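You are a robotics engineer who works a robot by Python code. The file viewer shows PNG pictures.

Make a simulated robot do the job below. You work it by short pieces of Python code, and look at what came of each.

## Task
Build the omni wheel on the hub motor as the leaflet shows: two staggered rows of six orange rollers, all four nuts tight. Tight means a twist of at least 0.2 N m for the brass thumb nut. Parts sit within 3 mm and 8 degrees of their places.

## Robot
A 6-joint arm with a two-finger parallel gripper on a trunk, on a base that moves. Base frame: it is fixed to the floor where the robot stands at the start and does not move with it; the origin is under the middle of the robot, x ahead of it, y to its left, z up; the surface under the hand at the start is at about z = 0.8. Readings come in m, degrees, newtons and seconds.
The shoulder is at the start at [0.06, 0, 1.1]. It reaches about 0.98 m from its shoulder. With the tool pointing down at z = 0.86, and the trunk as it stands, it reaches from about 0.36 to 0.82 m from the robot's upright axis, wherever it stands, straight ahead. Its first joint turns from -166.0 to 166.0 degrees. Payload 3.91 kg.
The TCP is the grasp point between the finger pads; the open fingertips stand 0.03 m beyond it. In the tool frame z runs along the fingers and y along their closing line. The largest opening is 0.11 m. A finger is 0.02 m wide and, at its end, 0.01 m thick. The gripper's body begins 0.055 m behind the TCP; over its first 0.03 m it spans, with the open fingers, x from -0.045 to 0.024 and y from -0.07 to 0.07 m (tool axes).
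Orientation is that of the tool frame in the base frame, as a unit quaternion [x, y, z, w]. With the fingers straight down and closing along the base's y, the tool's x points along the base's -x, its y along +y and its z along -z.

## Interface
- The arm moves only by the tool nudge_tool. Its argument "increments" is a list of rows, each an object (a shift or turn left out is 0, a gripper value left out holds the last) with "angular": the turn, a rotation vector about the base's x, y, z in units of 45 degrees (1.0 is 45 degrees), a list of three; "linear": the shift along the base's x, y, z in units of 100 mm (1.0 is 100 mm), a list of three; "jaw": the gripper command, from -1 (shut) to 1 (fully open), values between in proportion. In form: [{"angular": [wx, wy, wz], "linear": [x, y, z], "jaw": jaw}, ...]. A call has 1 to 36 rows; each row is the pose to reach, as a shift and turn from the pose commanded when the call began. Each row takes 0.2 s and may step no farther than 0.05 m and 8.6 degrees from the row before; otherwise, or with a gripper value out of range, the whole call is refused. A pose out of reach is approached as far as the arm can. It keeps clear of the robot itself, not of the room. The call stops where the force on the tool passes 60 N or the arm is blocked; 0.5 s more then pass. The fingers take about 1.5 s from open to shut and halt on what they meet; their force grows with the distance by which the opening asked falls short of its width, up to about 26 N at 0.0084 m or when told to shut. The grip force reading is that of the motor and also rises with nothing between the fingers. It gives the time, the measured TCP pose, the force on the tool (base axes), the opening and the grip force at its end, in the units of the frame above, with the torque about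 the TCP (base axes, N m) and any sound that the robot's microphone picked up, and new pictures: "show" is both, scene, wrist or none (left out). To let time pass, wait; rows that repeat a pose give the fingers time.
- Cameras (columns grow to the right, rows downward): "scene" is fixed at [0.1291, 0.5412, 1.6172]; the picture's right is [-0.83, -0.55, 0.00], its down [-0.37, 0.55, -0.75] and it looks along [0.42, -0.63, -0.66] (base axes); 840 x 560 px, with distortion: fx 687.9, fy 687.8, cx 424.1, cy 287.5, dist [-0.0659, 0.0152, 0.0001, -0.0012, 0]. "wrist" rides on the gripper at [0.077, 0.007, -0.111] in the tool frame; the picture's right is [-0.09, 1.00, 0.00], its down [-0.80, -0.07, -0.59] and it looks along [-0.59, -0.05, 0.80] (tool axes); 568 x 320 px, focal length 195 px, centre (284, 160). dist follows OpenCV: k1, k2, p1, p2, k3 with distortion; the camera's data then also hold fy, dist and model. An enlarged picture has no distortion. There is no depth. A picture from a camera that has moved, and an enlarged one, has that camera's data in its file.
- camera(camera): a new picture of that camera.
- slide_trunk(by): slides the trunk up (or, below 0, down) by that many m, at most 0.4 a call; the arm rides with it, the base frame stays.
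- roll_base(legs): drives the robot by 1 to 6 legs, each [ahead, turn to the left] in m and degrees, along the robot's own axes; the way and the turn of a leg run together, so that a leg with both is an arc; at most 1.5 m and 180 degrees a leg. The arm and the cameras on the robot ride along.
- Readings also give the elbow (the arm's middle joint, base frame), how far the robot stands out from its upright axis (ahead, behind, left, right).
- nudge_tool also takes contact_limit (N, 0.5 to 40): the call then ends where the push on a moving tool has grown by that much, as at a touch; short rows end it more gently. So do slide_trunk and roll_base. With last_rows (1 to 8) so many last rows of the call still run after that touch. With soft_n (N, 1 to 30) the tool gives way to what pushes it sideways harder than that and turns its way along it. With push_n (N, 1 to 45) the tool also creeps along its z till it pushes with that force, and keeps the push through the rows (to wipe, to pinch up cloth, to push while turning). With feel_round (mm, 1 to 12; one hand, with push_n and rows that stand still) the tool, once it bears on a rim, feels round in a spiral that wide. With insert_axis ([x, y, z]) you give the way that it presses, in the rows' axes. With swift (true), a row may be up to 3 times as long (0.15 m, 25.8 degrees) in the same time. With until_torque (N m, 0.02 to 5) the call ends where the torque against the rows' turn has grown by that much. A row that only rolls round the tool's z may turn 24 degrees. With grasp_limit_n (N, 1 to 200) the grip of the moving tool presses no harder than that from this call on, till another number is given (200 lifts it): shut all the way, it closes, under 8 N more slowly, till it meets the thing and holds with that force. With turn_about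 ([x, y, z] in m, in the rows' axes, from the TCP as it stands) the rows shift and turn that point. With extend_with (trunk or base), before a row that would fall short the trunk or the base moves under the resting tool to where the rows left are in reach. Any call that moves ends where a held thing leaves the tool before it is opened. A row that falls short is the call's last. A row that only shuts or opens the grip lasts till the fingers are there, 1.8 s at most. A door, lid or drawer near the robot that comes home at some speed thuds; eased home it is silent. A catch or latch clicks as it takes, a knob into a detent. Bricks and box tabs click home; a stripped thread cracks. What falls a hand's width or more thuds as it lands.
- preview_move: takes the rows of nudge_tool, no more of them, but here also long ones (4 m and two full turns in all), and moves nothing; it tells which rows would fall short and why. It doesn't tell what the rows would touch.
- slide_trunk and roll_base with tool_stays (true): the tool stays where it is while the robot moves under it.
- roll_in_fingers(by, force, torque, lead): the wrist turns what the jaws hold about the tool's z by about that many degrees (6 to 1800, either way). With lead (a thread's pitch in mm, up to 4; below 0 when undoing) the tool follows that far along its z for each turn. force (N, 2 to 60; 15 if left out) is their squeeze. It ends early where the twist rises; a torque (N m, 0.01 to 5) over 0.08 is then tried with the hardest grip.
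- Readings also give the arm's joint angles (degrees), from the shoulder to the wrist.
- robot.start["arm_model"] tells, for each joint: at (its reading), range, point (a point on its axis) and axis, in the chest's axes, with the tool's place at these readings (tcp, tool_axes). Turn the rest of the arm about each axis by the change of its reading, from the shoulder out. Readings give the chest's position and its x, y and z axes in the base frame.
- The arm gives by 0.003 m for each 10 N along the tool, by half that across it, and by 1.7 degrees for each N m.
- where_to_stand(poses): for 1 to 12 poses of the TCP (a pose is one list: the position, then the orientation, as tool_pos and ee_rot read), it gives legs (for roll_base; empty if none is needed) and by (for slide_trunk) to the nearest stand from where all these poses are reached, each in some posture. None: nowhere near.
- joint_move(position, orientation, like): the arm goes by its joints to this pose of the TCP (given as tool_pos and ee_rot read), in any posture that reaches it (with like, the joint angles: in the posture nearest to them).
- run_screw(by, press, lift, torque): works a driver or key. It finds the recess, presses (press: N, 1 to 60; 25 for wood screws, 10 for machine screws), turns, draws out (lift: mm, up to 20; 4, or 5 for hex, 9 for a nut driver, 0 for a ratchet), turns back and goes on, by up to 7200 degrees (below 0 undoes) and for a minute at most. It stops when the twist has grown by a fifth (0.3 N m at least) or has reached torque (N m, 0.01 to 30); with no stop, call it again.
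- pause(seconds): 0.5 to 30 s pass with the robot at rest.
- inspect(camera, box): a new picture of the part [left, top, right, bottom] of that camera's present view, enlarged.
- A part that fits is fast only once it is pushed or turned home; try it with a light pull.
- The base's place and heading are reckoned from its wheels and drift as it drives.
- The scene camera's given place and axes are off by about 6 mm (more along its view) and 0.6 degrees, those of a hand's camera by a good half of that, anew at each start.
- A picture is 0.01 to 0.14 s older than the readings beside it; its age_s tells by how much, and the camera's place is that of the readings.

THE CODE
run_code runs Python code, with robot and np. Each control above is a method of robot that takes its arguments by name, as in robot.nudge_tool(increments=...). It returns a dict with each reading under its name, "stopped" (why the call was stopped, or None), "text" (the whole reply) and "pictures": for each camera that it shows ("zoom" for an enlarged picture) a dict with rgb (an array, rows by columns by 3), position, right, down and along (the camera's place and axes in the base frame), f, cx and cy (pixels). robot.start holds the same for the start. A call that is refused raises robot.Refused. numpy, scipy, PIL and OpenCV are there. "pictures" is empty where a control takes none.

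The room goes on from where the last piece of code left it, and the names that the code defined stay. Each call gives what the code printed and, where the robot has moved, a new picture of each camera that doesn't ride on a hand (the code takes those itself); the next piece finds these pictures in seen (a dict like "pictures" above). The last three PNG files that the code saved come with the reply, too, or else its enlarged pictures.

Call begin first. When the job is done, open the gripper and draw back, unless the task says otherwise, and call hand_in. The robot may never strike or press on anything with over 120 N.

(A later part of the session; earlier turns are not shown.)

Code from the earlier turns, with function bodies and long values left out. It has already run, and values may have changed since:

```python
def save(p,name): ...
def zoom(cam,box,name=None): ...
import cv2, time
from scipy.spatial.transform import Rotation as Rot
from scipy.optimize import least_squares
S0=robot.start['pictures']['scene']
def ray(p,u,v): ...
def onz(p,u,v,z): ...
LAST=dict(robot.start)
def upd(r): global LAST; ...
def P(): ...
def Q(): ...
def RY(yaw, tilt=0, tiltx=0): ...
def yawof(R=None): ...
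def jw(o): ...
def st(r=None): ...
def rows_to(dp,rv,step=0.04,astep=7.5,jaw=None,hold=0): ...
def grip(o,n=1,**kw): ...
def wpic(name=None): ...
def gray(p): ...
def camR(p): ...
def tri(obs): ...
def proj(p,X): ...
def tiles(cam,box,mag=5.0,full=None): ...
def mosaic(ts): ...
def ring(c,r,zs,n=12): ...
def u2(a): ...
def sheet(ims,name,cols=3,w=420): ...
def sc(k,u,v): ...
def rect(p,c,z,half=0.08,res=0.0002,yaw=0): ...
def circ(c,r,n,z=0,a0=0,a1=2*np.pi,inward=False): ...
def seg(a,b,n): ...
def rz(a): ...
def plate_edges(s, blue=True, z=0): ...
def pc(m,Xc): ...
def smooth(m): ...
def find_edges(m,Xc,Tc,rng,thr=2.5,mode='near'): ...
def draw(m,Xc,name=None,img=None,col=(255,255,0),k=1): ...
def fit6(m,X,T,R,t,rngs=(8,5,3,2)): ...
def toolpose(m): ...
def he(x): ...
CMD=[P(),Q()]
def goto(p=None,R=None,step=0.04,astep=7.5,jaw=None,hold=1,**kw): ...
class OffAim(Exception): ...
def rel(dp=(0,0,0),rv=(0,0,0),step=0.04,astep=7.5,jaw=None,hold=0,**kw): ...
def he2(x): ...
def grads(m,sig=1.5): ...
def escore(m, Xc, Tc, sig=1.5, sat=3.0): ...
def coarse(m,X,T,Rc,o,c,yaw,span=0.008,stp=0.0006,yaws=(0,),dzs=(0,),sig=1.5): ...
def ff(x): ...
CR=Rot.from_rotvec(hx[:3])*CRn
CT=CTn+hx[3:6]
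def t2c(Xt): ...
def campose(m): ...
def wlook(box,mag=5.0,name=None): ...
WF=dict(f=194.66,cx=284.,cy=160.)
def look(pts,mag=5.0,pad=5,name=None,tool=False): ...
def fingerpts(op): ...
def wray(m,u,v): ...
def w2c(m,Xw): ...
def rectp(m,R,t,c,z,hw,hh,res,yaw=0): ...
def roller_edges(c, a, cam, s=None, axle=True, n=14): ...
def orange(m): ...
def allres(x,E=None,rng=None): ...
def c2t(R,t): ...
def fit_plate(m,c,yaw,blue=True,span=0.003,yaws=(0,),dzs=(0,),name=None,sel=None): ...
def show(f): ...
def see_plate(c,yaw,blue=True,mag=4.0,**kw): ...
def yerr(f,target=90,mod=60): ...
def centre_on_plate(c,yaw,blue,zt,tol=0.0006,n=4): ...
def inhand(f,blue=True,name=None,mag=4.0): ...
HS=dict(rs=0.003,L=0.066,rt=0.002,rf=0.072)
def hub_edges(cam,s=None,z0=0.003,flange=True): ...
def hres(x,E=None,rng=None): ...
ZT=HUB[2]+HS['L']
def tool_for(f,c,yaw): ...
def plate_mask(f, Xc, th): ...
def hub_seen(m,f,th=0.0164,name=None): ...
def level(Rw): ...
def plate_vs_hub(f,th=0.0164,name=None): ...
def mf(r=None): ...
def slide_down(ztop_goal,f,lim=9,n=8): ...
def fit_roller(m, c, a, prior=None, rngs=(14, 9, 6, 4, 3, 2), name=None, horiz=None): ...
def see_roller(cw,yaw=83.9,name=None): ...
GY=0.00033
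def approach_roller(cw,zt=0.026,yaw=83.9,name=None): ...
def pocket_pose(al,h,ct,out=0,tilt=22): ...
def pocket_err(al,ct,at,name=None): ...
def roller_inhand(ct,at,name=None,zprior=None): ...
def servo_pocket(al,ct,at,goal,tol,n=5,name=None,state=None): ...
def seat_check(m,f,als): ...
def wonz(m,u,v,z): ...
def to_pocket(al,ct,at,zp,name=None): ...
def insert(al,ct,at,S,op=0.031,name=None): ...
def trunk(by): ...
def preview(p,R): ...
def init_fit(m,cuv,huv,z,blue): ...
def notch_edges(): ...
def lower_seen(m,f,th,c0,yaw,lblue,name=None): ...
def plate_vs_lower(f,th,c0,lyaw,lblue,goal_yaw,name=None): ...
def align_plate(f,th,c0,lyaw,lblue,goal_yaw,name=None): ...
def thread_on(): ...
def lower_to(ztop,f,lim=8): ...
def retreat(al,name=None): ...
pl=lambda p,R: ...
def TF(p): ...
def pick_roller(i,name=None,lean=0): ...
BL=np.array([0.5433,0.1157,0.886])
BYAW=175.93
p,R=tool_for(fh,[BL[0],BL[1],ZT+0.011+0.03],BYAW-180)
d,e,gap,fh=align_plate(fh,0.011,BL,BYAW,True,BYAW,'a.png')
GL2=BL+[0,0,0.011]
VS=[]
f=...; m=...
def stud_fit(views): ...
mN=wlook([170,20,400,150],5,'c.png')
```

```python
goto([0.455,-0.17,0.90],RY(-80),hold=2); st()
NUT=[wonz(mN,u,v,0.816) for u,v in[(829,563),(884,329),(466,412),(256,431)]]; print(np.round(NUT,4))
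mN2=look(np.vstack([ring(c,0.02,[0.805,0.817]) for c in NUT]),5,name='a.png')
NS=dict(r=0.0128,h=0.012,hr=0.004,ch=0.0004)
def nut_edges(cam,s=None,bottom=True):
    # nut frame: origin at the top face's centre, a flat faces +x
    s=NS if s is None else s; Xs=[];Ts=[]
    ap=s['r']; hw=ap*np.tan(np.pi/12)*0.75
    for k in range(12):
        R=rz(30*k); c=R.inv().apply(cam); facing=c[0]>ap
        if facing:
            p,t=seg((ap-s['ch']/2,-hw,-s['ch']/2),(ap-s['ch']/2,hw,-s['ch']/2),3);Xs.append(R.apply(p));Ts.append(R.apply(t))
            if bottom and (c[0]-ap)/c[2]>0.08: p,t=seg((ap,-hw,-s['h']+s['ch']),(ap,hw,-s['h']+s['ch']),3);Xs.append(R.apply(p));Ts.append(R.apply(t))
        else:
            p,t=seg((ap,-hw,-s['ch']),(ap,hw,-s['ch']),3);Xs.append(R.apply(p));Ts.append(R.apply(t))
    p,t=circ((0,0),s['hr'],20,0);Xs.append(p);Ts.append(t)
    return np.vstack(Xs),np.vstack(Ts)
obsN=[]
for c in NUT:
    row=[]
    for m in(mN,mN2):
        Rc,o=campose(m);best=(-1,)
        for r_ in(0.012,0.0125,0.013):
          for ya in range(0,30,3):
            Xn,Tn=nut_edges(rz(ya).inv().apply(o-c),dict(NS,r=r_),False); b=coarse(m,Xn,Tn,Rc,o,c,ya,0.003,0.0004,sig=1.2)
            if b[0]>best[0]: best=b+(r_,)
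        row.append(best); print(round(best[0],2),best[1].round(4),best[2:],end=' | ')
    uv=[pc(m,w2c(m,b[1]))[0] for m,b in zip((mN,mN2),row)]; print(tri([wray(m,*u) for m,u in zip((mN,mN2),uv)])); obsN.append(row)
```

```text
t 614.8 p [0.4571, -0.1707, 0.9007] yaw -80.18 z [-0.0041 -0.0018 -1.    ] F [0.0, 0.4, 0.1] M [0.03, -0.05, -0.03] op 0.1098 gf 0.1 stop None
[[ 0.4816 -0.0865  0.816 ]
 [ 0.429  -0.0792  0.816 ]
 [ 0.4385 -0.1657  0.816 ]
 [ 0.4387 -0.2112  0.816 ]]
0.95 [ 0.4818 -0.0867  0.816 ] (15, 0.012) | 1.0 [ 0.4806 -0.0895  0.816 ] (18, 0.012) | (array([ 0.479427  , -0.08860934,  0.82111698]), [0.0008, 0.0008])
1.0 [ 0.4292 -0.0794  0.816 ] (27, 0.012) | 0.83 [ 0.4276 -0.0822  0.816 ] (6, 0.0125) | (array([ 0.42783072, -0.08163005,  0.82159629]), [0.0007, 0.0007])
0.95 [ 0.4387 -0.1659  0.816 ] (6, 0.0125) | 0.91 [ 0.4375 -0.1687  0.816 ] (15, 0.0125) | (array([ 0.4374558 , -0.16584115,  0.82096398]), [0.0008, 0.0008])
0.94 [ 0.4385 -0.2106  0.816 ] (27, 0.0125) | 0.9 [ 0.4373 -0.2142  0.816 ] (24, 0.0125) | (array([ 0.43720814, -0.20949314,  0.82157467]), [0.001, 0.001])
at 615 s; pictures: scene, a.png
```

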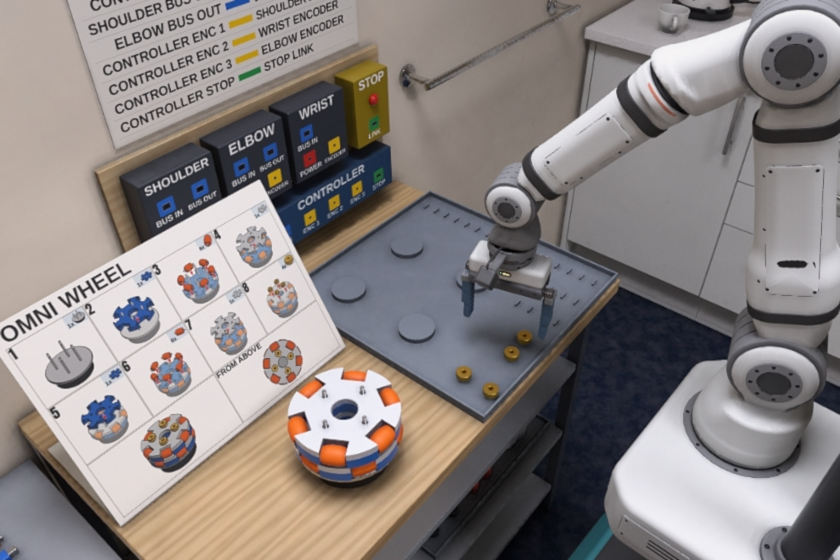

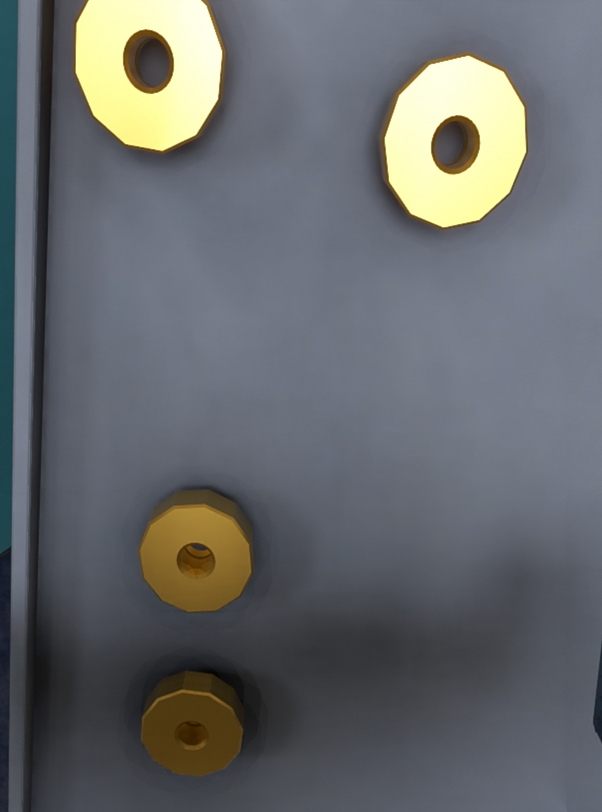

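```python
VNs=[mN,mN2]
goto([0.455,-0.16,0.90],RY(0)); goto([0.455,-0.15,0.90],RY(95),hold=2); VNs.append(look(np.vstack([ring(c,0.02,[0.805,0.82]) for c in NUT]),5))
goto([0.49,-0.15,0.90],RY(150),hold=2); VNs.append(look(np.vstack([ring(c,0.02,[0.805,0.82]) for c in NUT]),5)); st()
NS.update(r=0.012,h=0.012,hr=0.0038)
NUT=[np.array(c) for c in[[0.4803,-0.0878,0.819],[0.4283,-0.0806,0.819],[0.438,-0.166,0.819],[0.4378,-0.210,0.819]]]
NY=[];offs=np.zeros((4,4,3))
for i,c in enumerate(NUT):
    sco=np.zeros(15);pos={}
    for j,m in enumerate(VNs):
        Rc,o=campose(m)
        for a,ya in enumerate(range(0,30,2)):
            Xn,Tn=nut_edges(rz(ya).inv().apply(o-c),NS,False); b=coarse(m,Xn,Tn,Rc,o,c,ya,0.003,0.0004,sig=1.0);sco[a]+=b[0];pos[j,a]=b[1]
    a=sco.argmax();NY.append(2.*a);offs[i]=[pos[j,a]-c for j in range(4)];print(i,2*a,sco.round(2))
print((offs*1000).round(1)[...,:2].reshape(4,-1))
def nres(x,E=None,rng=None):
    s=dict(NS,r=x[0],h=x[1],hr=x[2]);out=[];k=0
    for j,m in enumerate(VNs):
        Rc,o=campose(m);o=o+x[16+3*j:19+3*j]
        for i in range(4):
            c=np.r_[x[4+3*i:6+3*i],x[3]];R=rz(x[6+3*i])
            if E is None:
                cam=R.inv().apply(o-c);Xn,Tn=nut_edges(cam,s);out.append(find_edges(m,Rc.inv().apply(R.apply(Xn)+c-o),(Rc.inv()*R).apply(Tn),rng,thr=6)+(cam,s))
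            else:
                q,n,ok,cam,s0=E[k];k+=1;Xn,_=nut_edges(cam,s0);Xn=Xn.copy();hole=np.arange(len(Xn))>=len(Xn)-20
                Xn[hole,:2]*=s['hr']/s0['hr'];Xn[~hole,:2]*=s['r']/s0['r'];Xn[Xn[:,2]<-0.005,2]-=s['h']-s0['h']
                out.append(((pc(m,Rc.inv().apply(R.apply(Xn)+c-o))-q)*n).sum(1)[ok])
    return out if E is None else np.r_[np.concatenate(out),x[16:]/0.0015]
x=np.r_[NS['r'],NS['h'],NS['hr'],0.819,np.concatenate([np.r_[NUT[i][:2],NY[i]] for i in range(4)]),-offs.mean(0).ravel()]
for rng in(8,6,4,3,2):
    E=nres(x,None,rng);s=least_squares(nres,x,args=(E,),loss='cauchy',f_scale=max(.5,rng/5),x_scale=[1e-3]*4+[1e-3,1e-3,1]*4+[1e-3]*12,max_nfev=15);x=s.x
print(x[:4].round(5),x[4:16].reshape(4,3).round(4),(x[16:]*1000).round(1),np.median(abs(s.fun)))
NS.update(r=x[0],h=x[1],hr=x[2]);NUT=[np.r_[x[4+3*i:6+3*i],x[3]] for i in range(4)];NY=[x[6+3*i] for i in range(4)]
j=2;m=VNs[j];Rc,o=campose(m);o=o+x[16+3*j:19+3*j]
draw(m,np.vstack([Rc.inv().apply(rz(y).apply(nut_edges(rz(-y).apply(o-c))[0])+c-o) for c,y in zip(NUT,NY)]),'a.png',col=(255,0,0),k=1.5)
```

```text
t 622.7 p [0.4904, -0.1511, 0.9015] yaw 149.98 z [ 4.4e-03  9.0e-04 -1.0e+00] F [-0.5, -0.5, 0.3] M [0.0, -0.01, -0.02] op 0.1098 gf 0.0 stop None
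0 16 [3.86 3.82 3.86 3.86 3.87 3.88 3.91 3.89 3.94 3.9  3.88 3.88 3.85 3.88
 3.84]
1 0 [3.79 3.79 3.77 3.77 3.77 3.75 3.72 3.75 3.75 3.78 3.76 3.78 3.78 3.76
 3.75]
2 6 [3.57 3.63 3.68 3.69 3.68 3.69 3.66 3.61 3.59 3.56 3.56 3.54 3.53 3.5
 3.53]
3 28 [3.49 3.37 3.34 3.27 3.35 3.33 3.3  3.3  3.33 3.39 3.4  3.42 3.44 3.46
 3.51]
[[-1.   0.2  0.2 -1.8 -0.6  1.  -1.  -0.2]
 [-0.2  0.6 -0.2 -2.2 -0.6  1.  -1.  -0.2]
 [-0.6  1.  -0.2 -1.4 -0.6  1.  -1.  -0.2]
 [-0.2  0.2  0.2 -2.2 -0.6  0.2 -0.6 -1. ]]
[0.01184 0.01082 0.00413 0.81997] [[ 0.4797 -0.088  15.4409]
 [ 0.428  -0.081  -4.1292]
 [ 0.4376 -0.1659  7.9582]
 [ 0.4375 -0.2106 26.3242]] [ 0.1 -0.6  0.2 -0.3  1.4 -0.3  0.2 -0.4  0.1 -0.   0.5  0. ] 0.21718094066096966
at 623 s; pictures: scene, a.png
```

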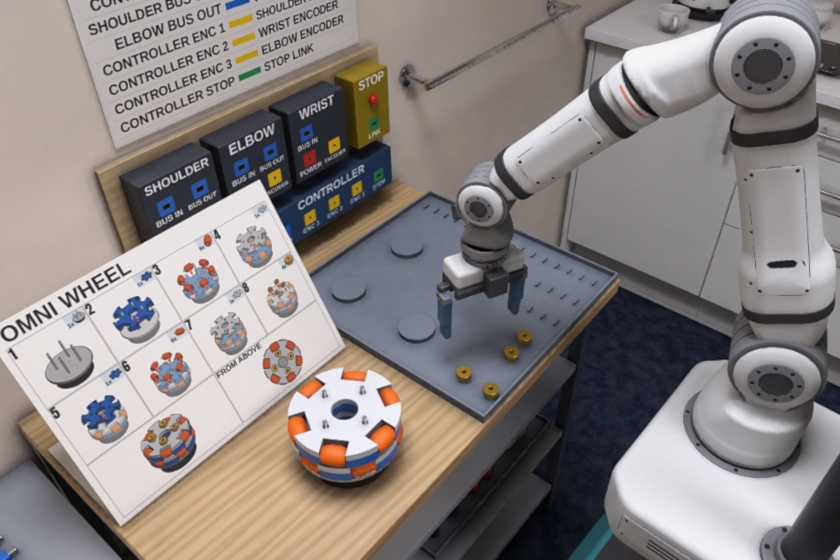

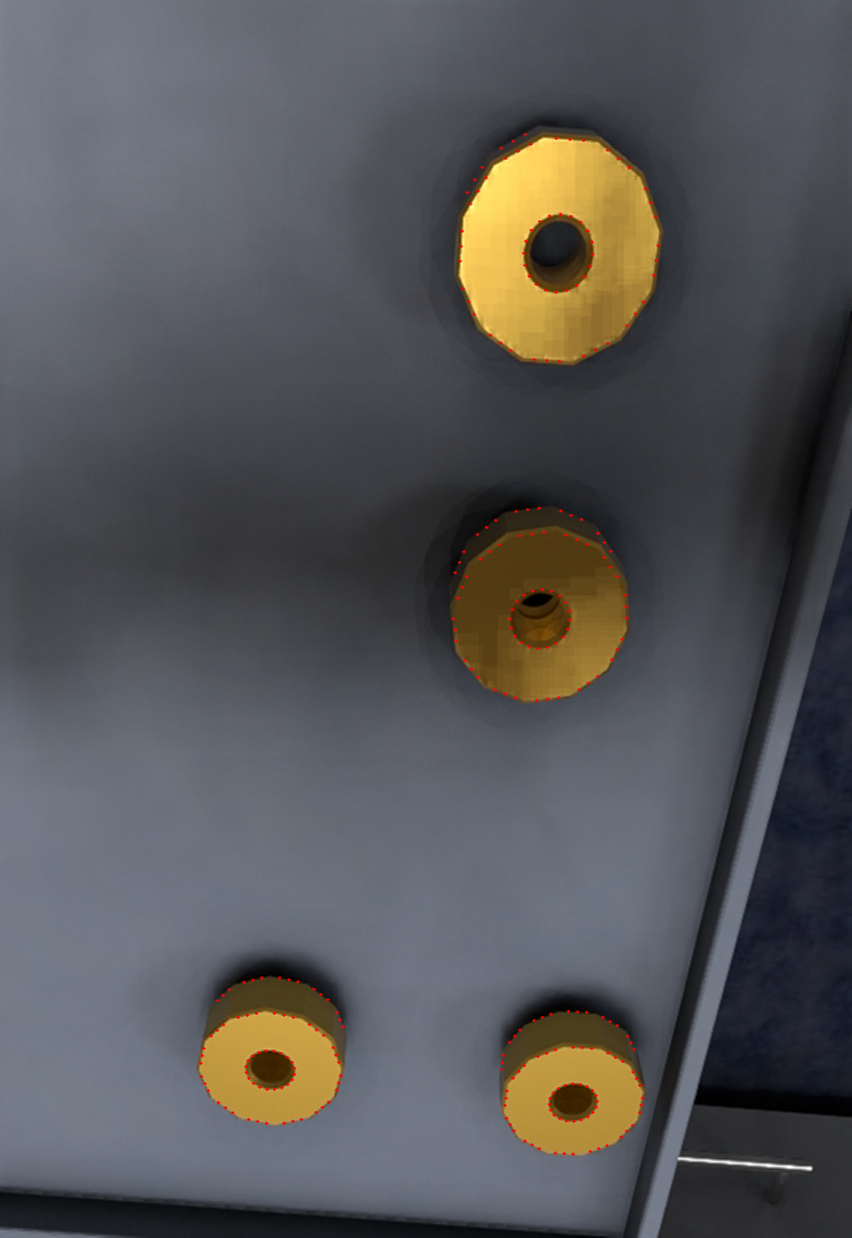

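```python
NS.update(r=0.01185,h=0.0108,hr=0.00413)
def fit_nut(m,c,R,up=None,zval=None,zsig=0.0003,span=0.003,name=None,bottom=True):
    # c,R in camera frame
    cam=R.inv().apply(-c);Xn,Tn=nut_edges(cam,NS,bottom)
    g=np.arange(-span,span+1e-9,0.0003);D=np.array([[a,b,0] for a in g for b in g])
    sco=escore(m,R.apply(Xn)[None]+c+R.apply(D)[:,None],R.apply(Tn),1.2,5); c=c+R.apply(D[sco.argmax()])
    for rng in(5,3,2):
        Xn,Tn=nut_edges(R.inv().apply(-c),NS,bottom);q,n,ok=find_edges(m,R.apply(Xn)+c,R.apply(Tn),rng,thr=6)
        def f(x): return ((pc(m,(R*rz(x[3])).apply(Xn)+c+x[:3])-q)*n).sum(1)[ok]
        def gg(x):
            r=f(x);r=np.sign(r)*0.7*np.sqrt(np.log1p((r/0.7)**2))
            return np.r_[r,((c+x[:3])@up-zval)/zsig*3,x[3]/3]
        s=least_squares(gg,np.zeros(4),x_scale=[1e-3]*3+[1]);c=c+s.x[:3];R=R*rz(s.x[3])
    if name: draw(m,R.apply(Xn)+c,name,col=(255,0,0),k=2)
    return c,R,int(ok.sum()),float(np.median(abs(f(s.x))))
def see_nut(cw,ya,name=None):
    m=look(ring(cw,0.018,[cw[2]-.012,cw[2]+.003]),6,pad=2);Rc,o=campose(m);up=Rc.inv().apply([0,0,1])
    c,R,n,med=fit_nut(m,Rc.inv().apply(cw-o),Rc.inv()*rz(ya),up,cw[2]-o[2],name=name)
    Rt,ct=c2t(R,c);w=o+Rc.apply(c);yw=(Rc*R).as_euler('xyz',degrees=True)[2]
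    print('nut n',n,'med %.2f'%med,'world',w.round(4),'yaw %.1f'%yw,'tool mm',(ct*1000).round(2)); return ct,Rt,w,yw,n
def nut_inhand(ct,Rt,name=None):
    m=look(ct+np.array([[a,b,c] for a in(-.018,.018) for b in(-.018,.018) for c in(-.003,.012)]),6,pad=2,tool=True)
    zc=CR.inv().apply([0,0,1]);c,R,n,med=fit_nut(m,t2c(ct)[0],CR.inv()*Rt,zc,ct[2]-CT[2],zsig=0.0001,span=0.0015,name=name)
    Rt,ct=c2t(R,c);print('nut in hand n',n,'med %.2f'%med,(ct*1000).round(2));return ct,Rt,n
def pick_nut(i,psi0,name=None,zt=0.022):
    cw=NUT[i];psi=psi0+((NY[i]-psi0+15)%30-15)
    goto([cw[0],cw[1],max(0.89,min(0.95,CMD[0][2]))],RY(psi),jaw=jw(0.036))
    goto(cw+[0,0,0.05],hold=2,step=0.025)
    ct,Rt,w,yw,n=see_nut(cw,NY[i]);assert n>35; cw=np.r_[w[:2],cw[2]]
    rel(Q().apply(ct-[0,GY,0.036]),(0,0,((yw-yawof()+15)%30-15)*0.7),step=0.01,hold=2)
    ct,Rt,w,yw,n=see_nut(cw,yw);assert n>35 and np.abs(ct[:2]).max()<0.003
    r=rel(Q().apply(ct-[0,GY,zt]),step=0.004,hold=2,contact_limit=6);assert not r['stopped']
    for k in range(5):
        ct,Rt,w,yw,n=see_nut(cw,yw,name);d=ct-[0,GY,zt]
        if (np.abs(d)<[0.0004,0.0008,0.0008]).all() or k==4: break
        rel(Q().apply(d)*0.8,hold=2)
    grip(0.016,2);st();assert 0.0205<LAST['opening']<0.026
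    rel((0,0,0.025),step=0.008,hold=1)
    ct,Rt,n=nut_inhand(ct,Rt,name);assert n>25
    return ct,Rt
nt,nR=pick_nut(0,135,'a.png')
goto([CMD[0][0],CMD[0][1],0.975])
zoom('scene',[400,270,500,370],'b.png')
```

```text
nut n 61 med 0.66 world [ 0.4792 -0.0871  0.82  ] yaw 15.4 tool mm [ 0.47  1.65 52.05]
nut n 61 med 0.43 world [ 0.4791 -0.0878  0.82  ] yaw 15.8 tool mm [-0.84  0.44 34.59]
nut n 63 med 0.43 world [ 0.4788 -0.0874  0.82  ] yaw 15.4 tool mm [ 0.22 -0.1  21.25]
t 628.5 p [0.4775, -0.0866, 0.8407] yaw 135.69 z [ 0.0015  0.0037 -1.    ] F [-0.4, -0.6, 0.2] M [-0.02, 0.02, -0.02] op 0.0233 gf 25.8 stop None
nut in hand n 59 med 0.64 [ 1.    0.23 21.25]
at 631 s; pictures: scene, a.png, b.png
```

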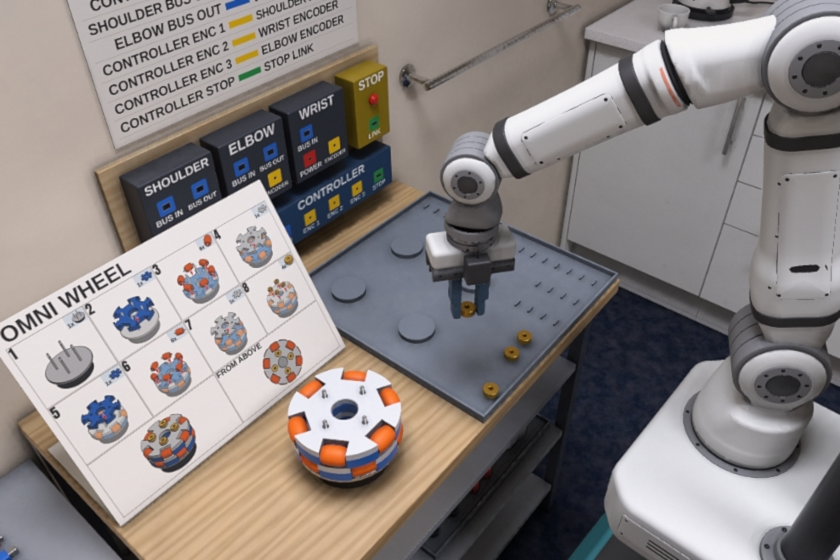

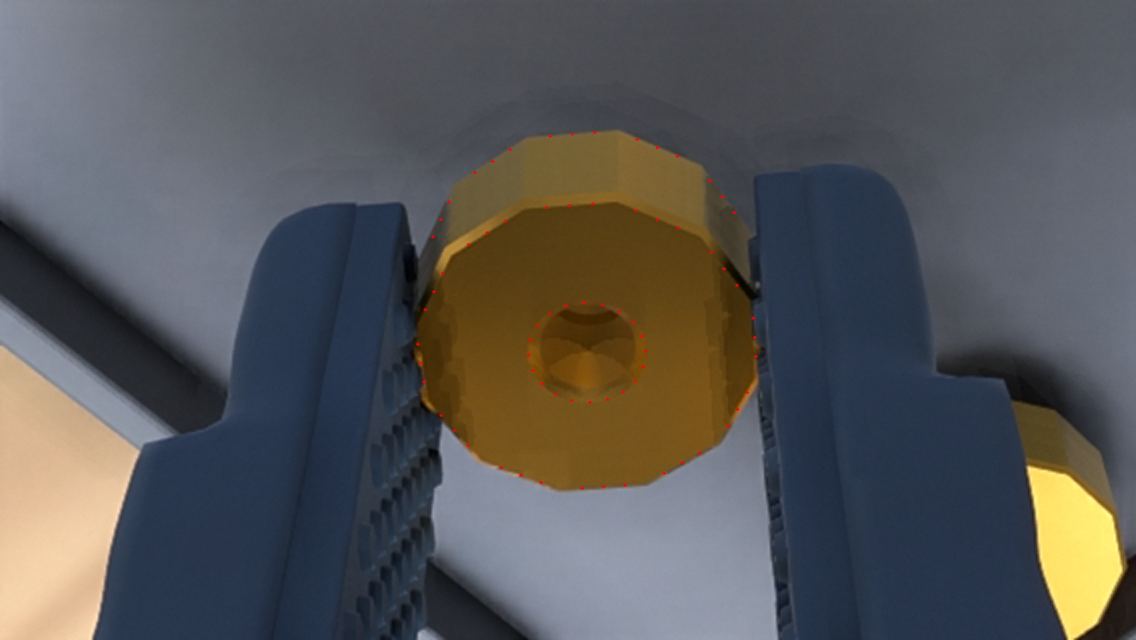

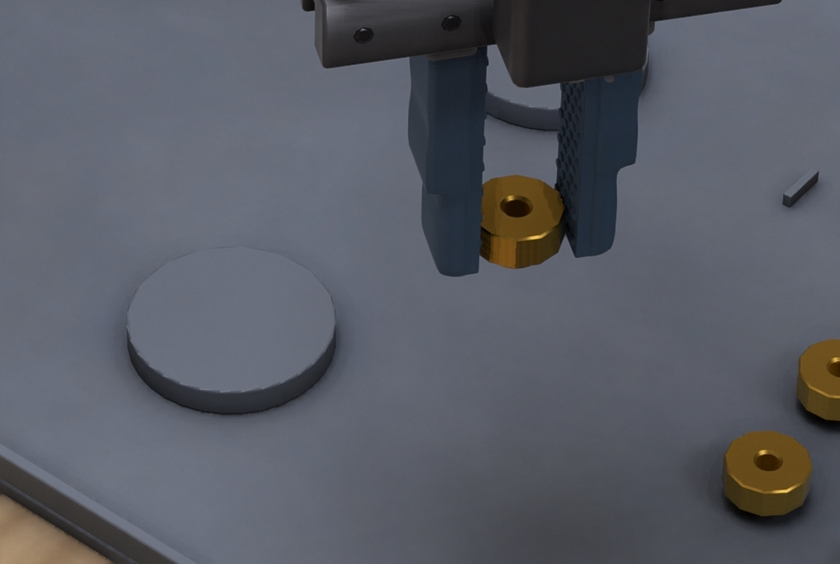

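```python
goto([0.47,-0.02,1.02],RY(31),hold=2); st()
def sproj(X):
    K=np.array([[S0['f'],0,S0['cx']],[0,S0['fy'],S0['cy']],[0,0,1]]);Xc=camR(S0).inv().apply(np.atleast_2d(X)-S0['position'])
    return cv2.projectPoints(Xc,np.zeros(3),np.zeros(3),K,S0['dist'])[0][:,0]
def szoom(X,w=50,name=None):
    u,v=sproj(X)[0]; return zoom('scene',[u-w,v-w*2/3,u+w,v+w*2/3],name)
szoom(P()+Q().apply(nt),45,'a.png')
v=S0['position']-P(); v[2]=0; v/=np.linalg.norm(v)
goto([0.47,-0.02,1.05],RY(121))
Rt_=Rot.from_rotvec(np.radians(-50)*np.cross([0,0,1],v))*RY(121); print(Rt_.apply([0,0,1]),preview([0.47,-0.02,1.05],Rt_)['text'])
```

```text
t 634.2 p [0.4707, -0.0213, 1.0199] yaw 30.96 z [ 0.  0. -1.] F [0.0, 0.3, -0.2] M [0.03, 0.01, 0.01] op 0.0233 gf 25.5 stop None
[-0.39763018  0.65476281 -0.64278761] every row is in reach
at 637 s; pictures: scene, a.png
```

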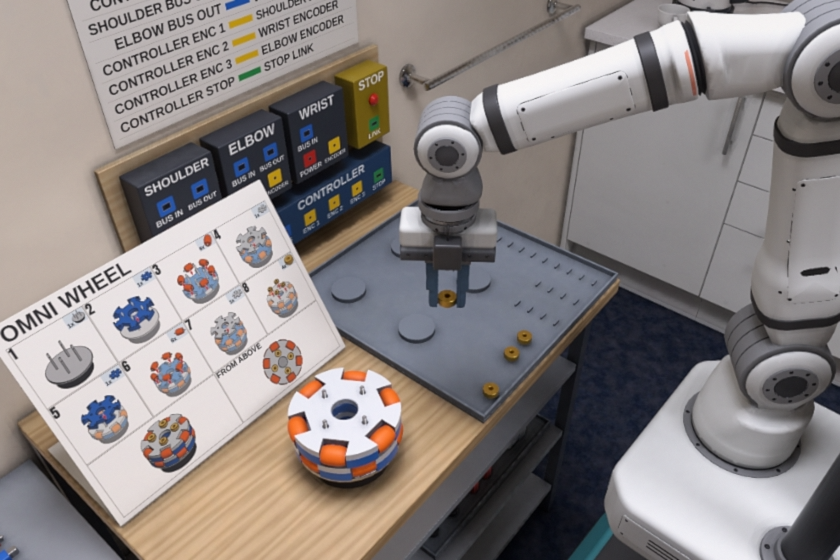

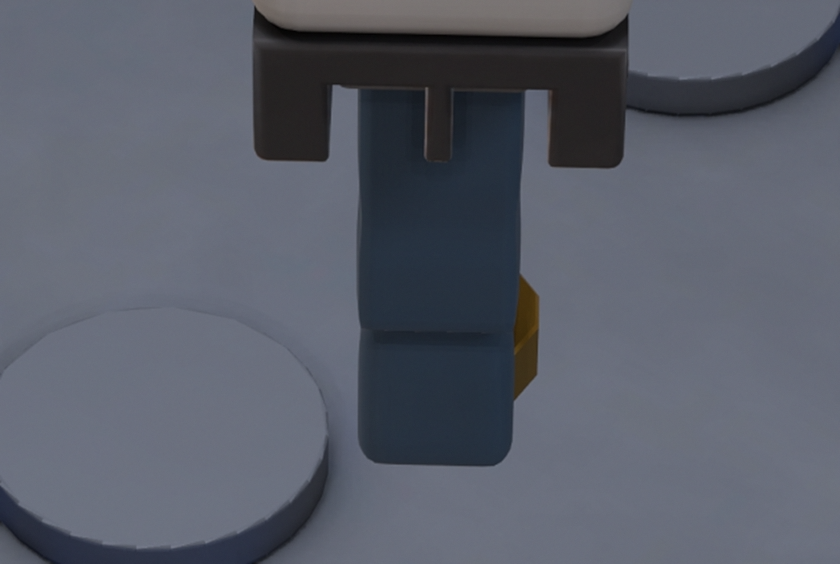

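```python
nt=np.array([0.00135,0.0003,0.0207])
Rt_=Rot.from_rotvec(np.radians(-62)*np.cross([0,0,1],v))*RY(121); t_=preview([0.47,-0.0,1.10],Rt_)['text'];print(t_)
if 'every row' in t_:
    goto([0.47,-0.0,1.10],Rt_,hold=2); st(); szoom(P()+Q().apply(nt),45,'a.png')
    goto([0.47,-0.0,1.05],RY(135))
```

```text
every row is in reach
t 639.6 p [0.4706, -0.0011, 1.1007] yaw 121.09 z [-0.4574  0.7564 -0.4676] F [-0.5, 0.1, 0.3] M [0.02, -0.02, -0.02] op 0.0233 gf 25.4 stop None
at 642 s; pictures: scene, a.png
```

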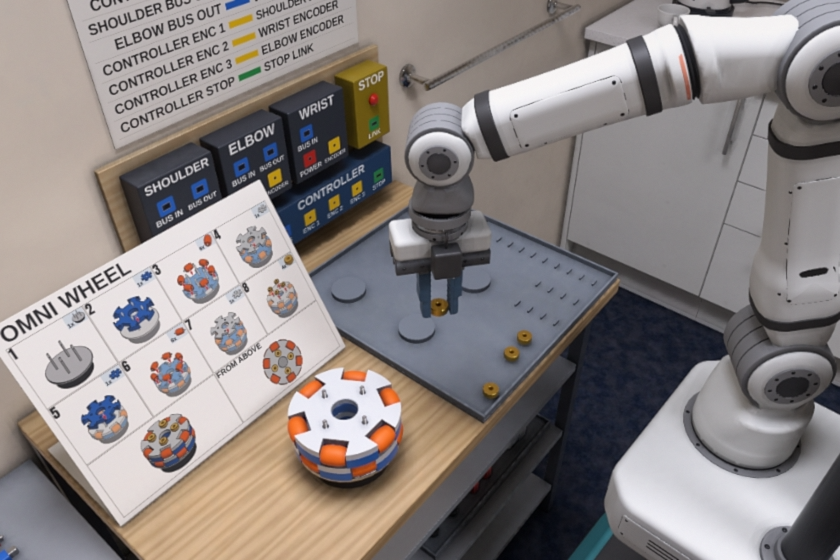

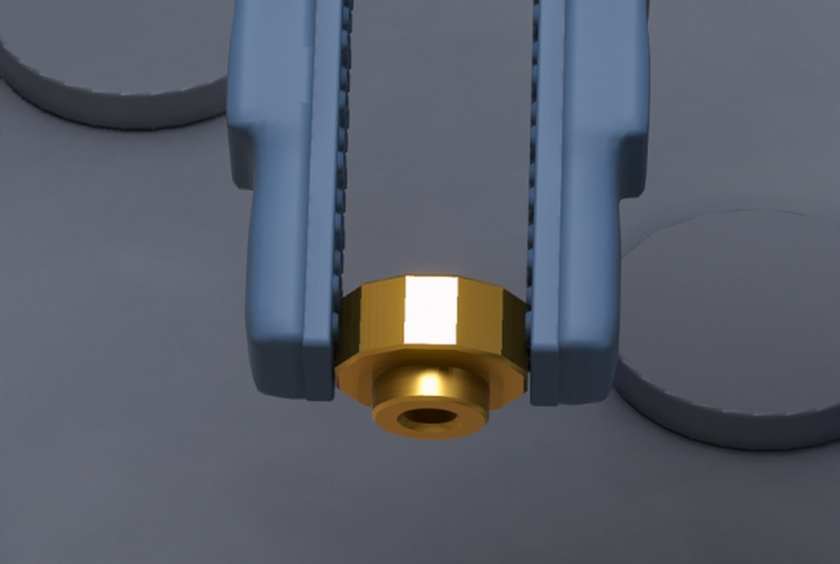

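```python
GL2=np.array([0.5431,0.1153,0.8967]); GYAW=175.9; SOFF=np.array([0.00005,-0.00048,0]); SL=0.01245; NH=0.015
def stud_p(k): return np.r_[0.036*u2(90*k),SL]+SOFF
def stud_w(k): return GL2+rz(GYAW).apply(stud_p(k))
def top_fit(name=None):
    Xt=Q().inv().apply(ring(GL2,0.077,[GL2[2]],24)-P());uv=pc(WF,t2c(Xt))
    m=wlook([uv[:,0].min()-3,uv[:,1].min()-3,uv[:,0].max()+3,min(uv[:,1].max()+3,205)],4)
    f=fit_plate(m,GL2,GYAW,False,span=0.003,name=name); assert f['n']>110 and f['med']<0.4,(f['n'],f['med'])
    return m,f
def nut_err(k,nt,name=None):
    m,f=top_fit(name); b=f['Rt'].inv().apply(nt+[0,0,NH]-f['tt'])-stud_p(k)
    Rw=Q()*f['Rt']; zt=f['Rt'].inv().apply([0,0,-1]); tilt=Rw.apply(np.degrees(np.cross(zt,[0,0,1])))
    e=Rw.apply(b); print('  n',f['n'],'nut-stud mm',(e*1000).round(2),'tilt',tilt[:2].round(2),'F',mf().round(1)); return e,tilt
def servo_nut(k,nt,h,tol=0.0004,n=6,name=None):
    for i in range(n):
        e,tilt=nut_err(k,nt,name)
        if np.abs(e[:2]).max()<tol and abs(e[2]-h)<0.0012 and np.abs(tilt).max()<0.45: break
        if i==n-1: break
        rel(np.r_[-e[:2]*0.8,h-e[2]],np.where(abs(tilt)>0.3,tilt*0.6,0),step=0.004,hold=2,contact_limit=4)
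    return e,tilt
def over_stud(k,nt,psi=150):
    R=RY(psi);p=stud_w(k)+[0,0,0.012]-R.apply(nt+[0,0,NH])
    goto([p[0],p[1],0.99],R);goto(p,R,step=0.015,hold=2);st();print(LAST['joint angles'])
over_stud(0,nt)
print(nut_inhand(nt,nR)[0])
e,tilt=servo_nut(0,nt,0.002,name='a.png')
szoom(stud_w(0),45,'b.png')
```

```text
t 644.1 p [0.5063, 0.1195, 0.9565] yaw 149.73 z [ 0.003   0.0033 -1.    ] F [0.1, 0.5, -0.7] M [0.01, -0.01, -0.01] op 0.0233 gf 25.8 stop None
[-47.1, 24.5, 0.0, 96.3, 0.0, 58.9, -110.9]
nut in hand n 61 med 0.32 [ 1.39  0.31 20.7 ]
[0.00138598 0.00030692 0.02069608]
  n 308 nut-stud mm [ 0.13  0.5  11.6 ] tilt [-0.12  0.28] F [ 0.4  0.3 -0.8]
  n 298 nut-stud mm [0.37 0.62 2.67] tilt [-0.1   0.29] F [-0.1  0.2 -0.2]
  n 298 nut-stud mm [-0.21  0.21  2.08] tilt [-0.11  0.28] F [ 0.3 -0.3 -0.4]
at 646 s; pictures: scene, a.png, b.png
```

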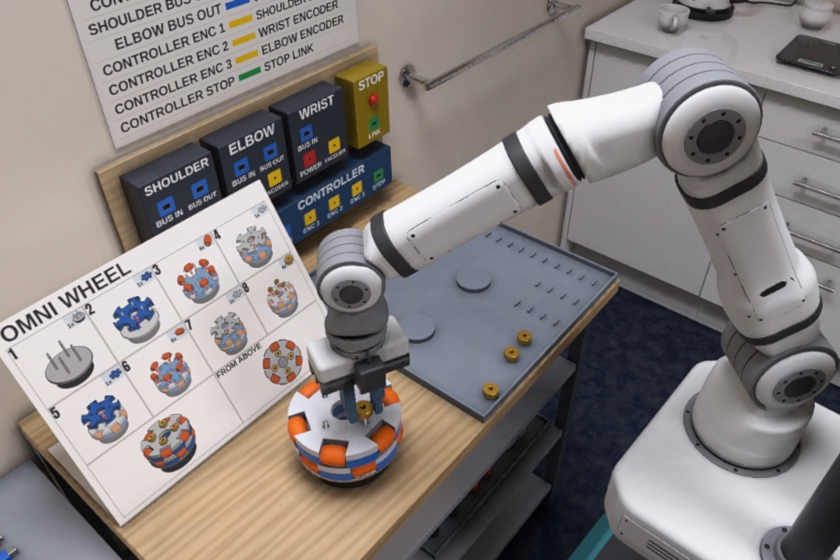

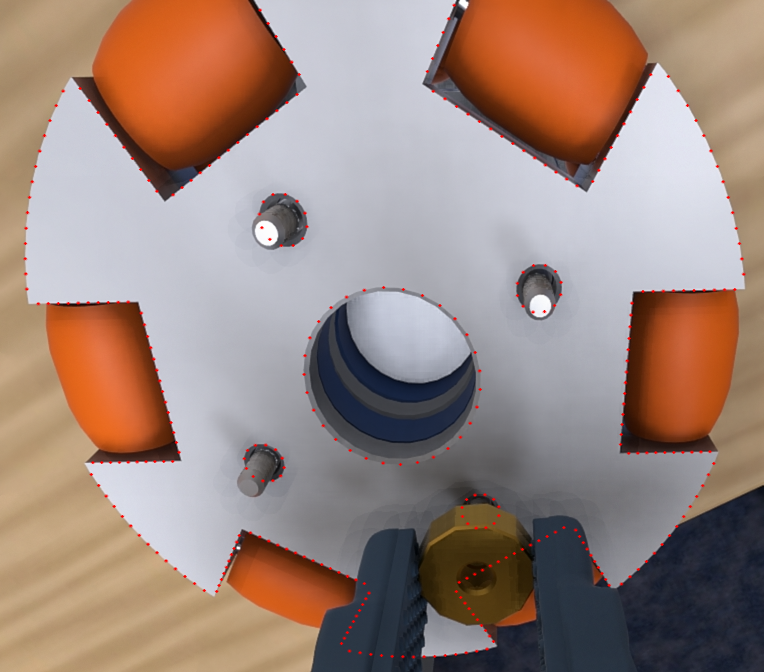

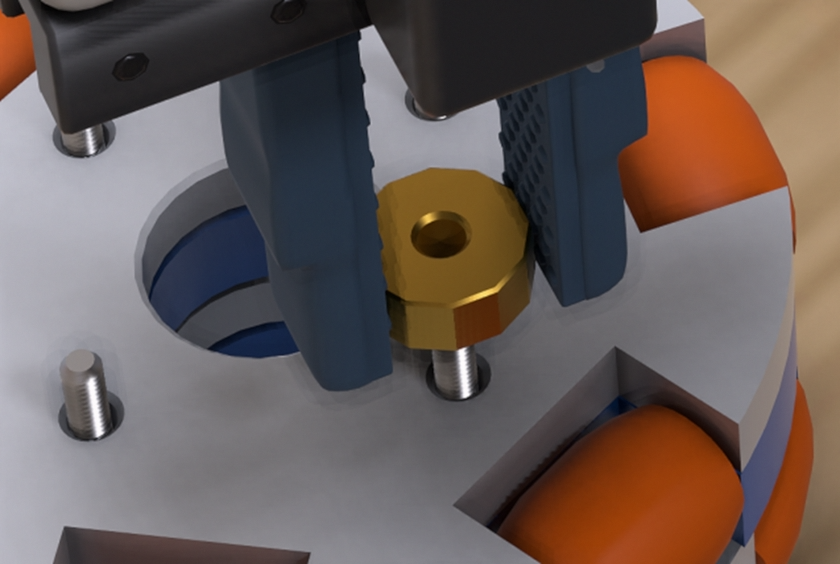

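```python
for i in range(4):
    r=rel((0,0,-0.0025),step=0.0005,hold=3,contact_limit=4); st()
    e,tilt=nut_err(0,nt)
    if r['stopped'] or mf()[2]>1.5: break
print(r['text'])
szoom(stud_w(0),45,'a.png')
```

```text
t 647.9 p [0.5068, 0.118, 0.9447] yaw 149.87 z [ 0.003   0.0033 -1.    ] F [-0.1, 0.2, -0.6] M [0.02, -0.04, 0.01] op 0.0233 gf 25.8 stop None
  n 295 nut-stud mm [ 0.06  0.4  -0.9 ] tilt [-0.11  0.27] F [ 0.1  0.2 -0. ]
t 649.7 p [0.5066, 0.1183, 0.9424] yaw 149.87 z [ 0.003   0.0033 -1.    ] F [-0.2, -0.1, 0.9] M [0.0, 0.03, -0.02] op 0.0233 gf 25.0 stop None
  n 296 nut-stud mm [ 0.11  0.62 -2.42] tilt [-0.1   0.25] F [-0.7 -0.2  0.1]
t 651.5 p [0.5065, 0.1184, 0.9389] yaw 149.87 z [ 0.003   0.0033 -1.    ] F [0.7, -1.3, -0.6] M [0.02, 0.02, -0.03] op 0.0233 gf 25.3 stop None
  n 289 nut-stud mm [ 0.02  0.54 -6.46] tilt [-0.1   0.25] F [-0.4 -0.1 -0.2]
t 653.3 p [0.5054, 0.1185, 0.9376] yaw 149.87 z [ 0.003   0.0033 -1.    ] F [-1.1, 0.6, 0.1] M [-0.02, 0.01, -0.01] op 0.0233 gf 25.5 stop None
  n 293 nut-stud mm [-0.22  0.53 -8.72] tilt [-0.09  0.25] F [-0.9 -0.4 -0.5]
time: 653.3
tool_pos: [0.5054, 0.1185, 0.9376]
ee_rot: [0.966, -0.26, 0.001, -0.002]
ft_force: [-1.1, 0.6, 0.1]
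mean force: [-0.88, -0.44, -0.48]
moment: [-0.02, 0.01, -0.01]
opening: 0.0233
grasp_force: 25.5
joint angles: [-47.1, 25.8, 0.0, 97.8, 0.0, 56.2, -110.9]
elbow: [0.2463, -0.0902, 1.3135]
joints allow a turn about the tool's z of: [280.0, -60.0]
trunk travel left (down, up): [-0.396, 0.214]
robot x, y, heading: [0.0274, -0.2146, -8.1]
stands out: [0.522, 0.26, 0.455, 0.263]
chest position: [0.0281, -0.2106, 0.9701]
chest axes: [[0.9898, -0.1427, -0.0001], [0.1427, 0.9898, -0.0001], [0.0001, 0.0001, 1.0]]
at 653 s; pictures: scene, a.png
```

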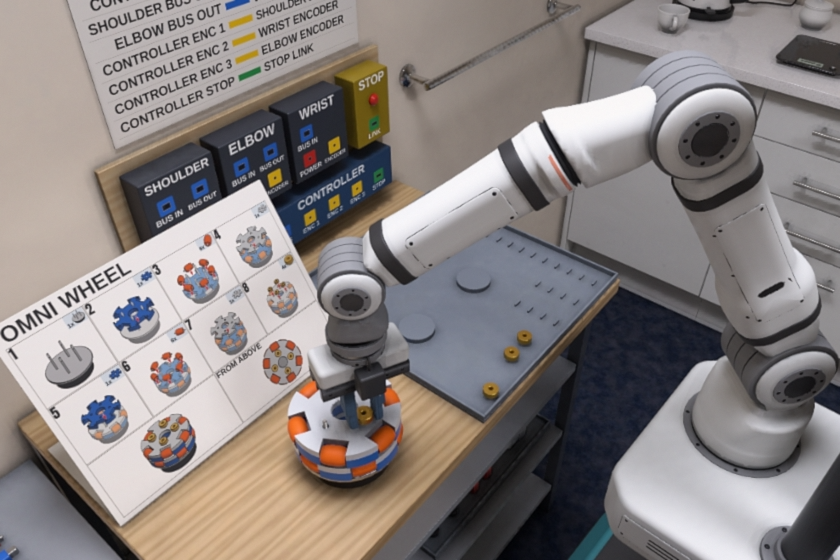

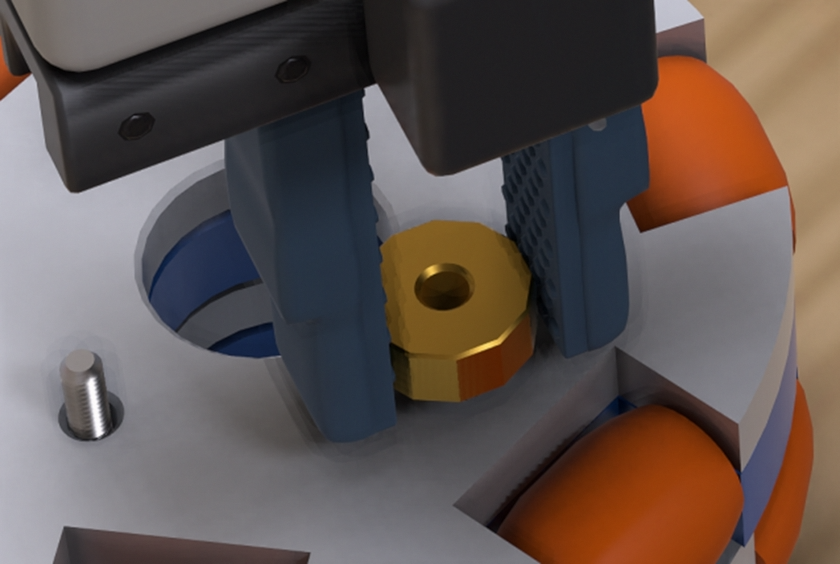

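```python
for i in range(4):
    r=rel((0,0,-0.001),step=0.0003,hold=3,contact_limit=4); st()
    e,tilt=nut_err(0,nt)
    if r['stopped'] or mf()[2]>1.5: break
print(r['text'])
szoom(stud_w(0),45,'a.png'); nut_inhand(nt,nR,'b.png')
```

```text
t 654.9 p [0.5049, 0.1181, 0.9351] yaw 149.73 z [ 0.001   0.0039 -1.    ] F [0.0, 0.7, 1.3] M [-0.03, 0.04, -0.01] op 0.0233 gf 25.8 stop stopped in row 5: the force on the tool changed by as much as was asked; the commanded pose now lies on the row's line, as far along as the tool got
  n 291 nut-stud mm [-0.56  0.44 -9.74] tilt [-0.07  0.19] F [0.  0.7 1.3]
time: 654.9
tool_pos: [0.5049, 0.1181, 0.9351]
ee_rot: [0.965, -0.261, 0.0, -0.002]
ft_force: [0.0, 0.7, 1.3]
moment: [-0.03, 0.04, -0.01]
opening: 0.0233
grasp_force: 25.8
joint angles: [-47.2, 25.8, 0.0, 97.9, 0.0, 56.2, -110.9]
elbow: [0.2463, -0.0902, 1.3135]
joints allow a turn about the tool's z of: [280.0, -60.0]
trunk travel left (down, up): [-0.396, 0.214]
robot x, y, heading: [0.0274, -0.2146, -8.1]
stands out: [0.522, 0.26, 0.455, 0.263]
chest position: [0.028, -0.2107, 0.9701]
chest axes: [[0.9898, -0.1427, 0.0], [0.1427, 0.9898, 0.0], [0.0, 0.0, 1.0]]
stopped in row 5: the force on the tool changed by as much as was asked; the commanded pose now lies on the row's line, as far along as the tool got
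nut in hand n 65 med 0.31 [ 1.44  0.29 20.7 ]
at 655 s; pictures: scene, a.png, b.png
```

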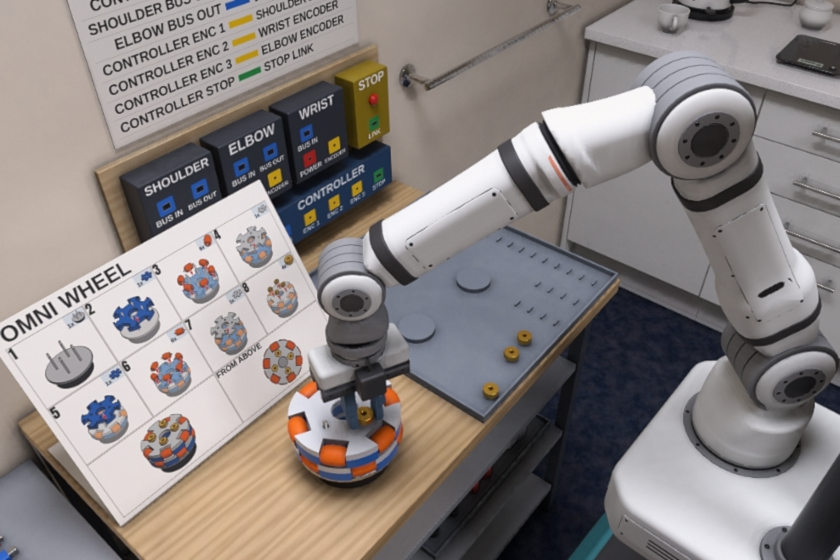

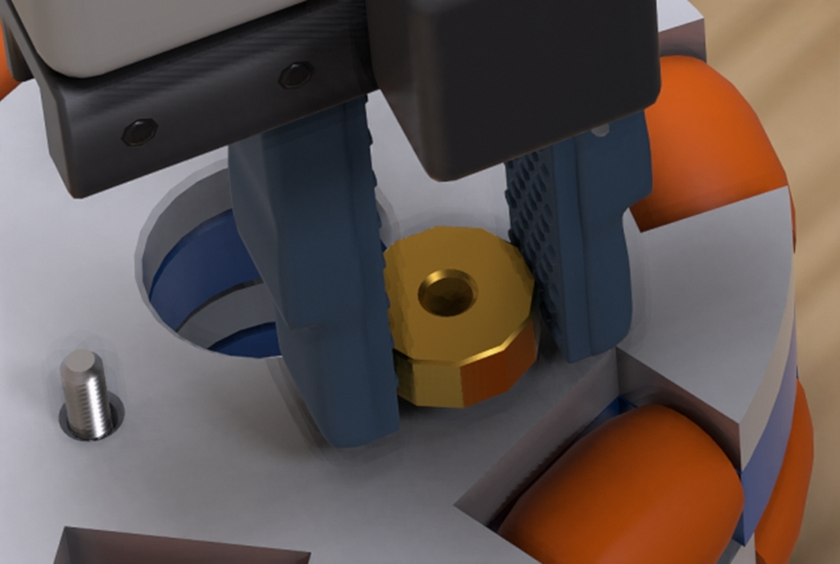

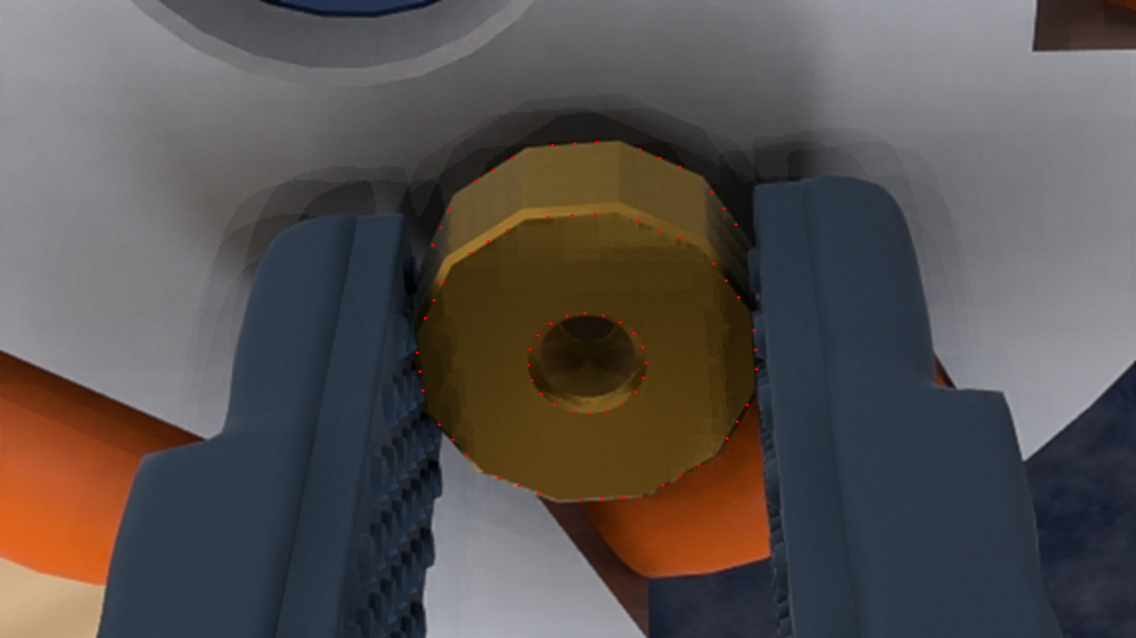

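```python
def stud_in_tool(k,name=None):
    m,f=top_fit(name); s=f['Rt'].apply(stud_p(k))+f['tt']; return m,f,s
def centre_stud(k,ztip,tol=0.0003,n=6):
    # stud tip to (0,GY,ztip) in the tool frame
    for i in range(n):
        m,f,s=stud_in_tool(k); d=s-[0,GY,ztip]; zt=f['Rt'].inv().apply([0,0,-1]); tilt=(Q()*f['Rt']).apply(np.degrees(np.cross(zt,[0,0,1])))
        print('  stud in tool',(s*1000).round(2),'tilt',tilt[:2].round(2))
        if (np.abs(d[:2]).max()<tol and abs(d[2])<0.001) or i==n-1: break
        rel(Q().apply(d)*0.8,np.where(abs(tilt)>0.35,tilt*0.5,0),hold=2)
    return m,f,s
def nut_height(k,m=None,f=None,h0=0.0165,name=None):
    # height of the nut's top face over the cover, with the nut held to the stud's axis
    if m is None: m,f=top_fit()
    c0=stud_p(k)*[1,1,0]; mm=look(f['Rt'].apply(ring(c0,0.018,[0,0.02]))+f['tt'],6,pad=2,tool=True); best=(-1,)
    for ya in np.arange(0,30,1.5):
        R=f['R']*rz(ya);hs=np.arange(0.0135,0.0200,0.0001);cs=f['R'].apply(c0+np.outer(hs,[0,0,1]))+f['t']
        Xn,Tn=nut_edges(R.inv().apply(-cs[30]));s=escore(mm,R.apply(Xn)[None]+cs[:,None],R.apply(Tn),0.8,12);i=s.argmax()
        if s[i]>best[0]: best=(s[i],hs[i],ya,R.apply(Xn)+cs[i])
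    if name: draw(mm,best[3],name,col=(255,0,0),k=2)
    print('  nut %d top %.1f mm, yaw %.1f, score %.2f'%(k,best[1]*1000,best[2],best[0])); return best[1],best[2]
grip(0.032,2); st()
m,f,s=centre_stud(0,0.0272)
nut_height(0,m,f,name='a.png')
r=upd(robot.roll_in_fingers(by=360,force=15,torque=0.3,lead=1.0)); CMD[:]=[P(),Q()]; print(r['text'])
m,f,s=stud_in_tool(0); print(s*1000); nut_height(0,m,f,name='b.png')
```

```text
t 655.7 p [0.505, 0.1181, 0.9348] yaw 149.87 z [ 0.0025  0.0014 -1.    ] F [-1.2, 0.3, 0.1] M [-0.03, -0.01, 0.02] op 0.0323 gf 0.1 stop None
  stud in tool [ 1.98  0.46 25.66] tilt [-0.06  0.16]
  stud in tool [ 0.06 -0.39 26.49] tilt [-0.08  0.18]
  stud in tool [ 0.52  1.1  27.39] tilt [-0.08  0.19]
  stud in tool [-0.12 -0.36 27.  ] tilt [-0.08  0.16]
  stud in tool [-0.63  0.77 27.9 ] tilt [-0.08  0.19]
  stud in tool [ 0.71  0.47 27.39] tilt [-0.07  0.19]
  nut 0 top 18.7 mm, yaw 6.0, score 0.73
time: 677.8
tool_pos: [0.5074, 0.1169, 0.9359]
ee_rot: [0.26, 0.965, 0.0, 0.002]
ft_force: [0.0, -0.5, 1.0]
mean force: [-0.01, -0.08, -0.06]
moment: [-0.02, -0.01, 0.0]
opening: 0.0375
grasp_force: 0.1
joint angles: [-47.0, 25.9, 0.0, 97.8, -0.2, 56.0, 69.1]
elbow: [0.2497, -0.0902, 1.3127]
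trunk travel left (down, up): [-0.396, 0.214]
robot x, y, heading: [0.0274, -0.2146, -8.1]
stands out: [0.484, 0.26, 0.454, 0.263]
chest position: [0.0281, -0.2106, 0.9701]
chest axes: [[0.9898, -0.1427, -0.0001], [0.1427, 0.9898, -0.0001], [0.0001, 0.0001, 1.0]]
fingers rolled: 360.0
strokes: 3
[ 0.68472375  0.23108326 25.79000526]
  nut 0 top 17.8 mm, yaw 6.0, score 0.85
at 678 s; pictures: scene, a.png, b.png
```

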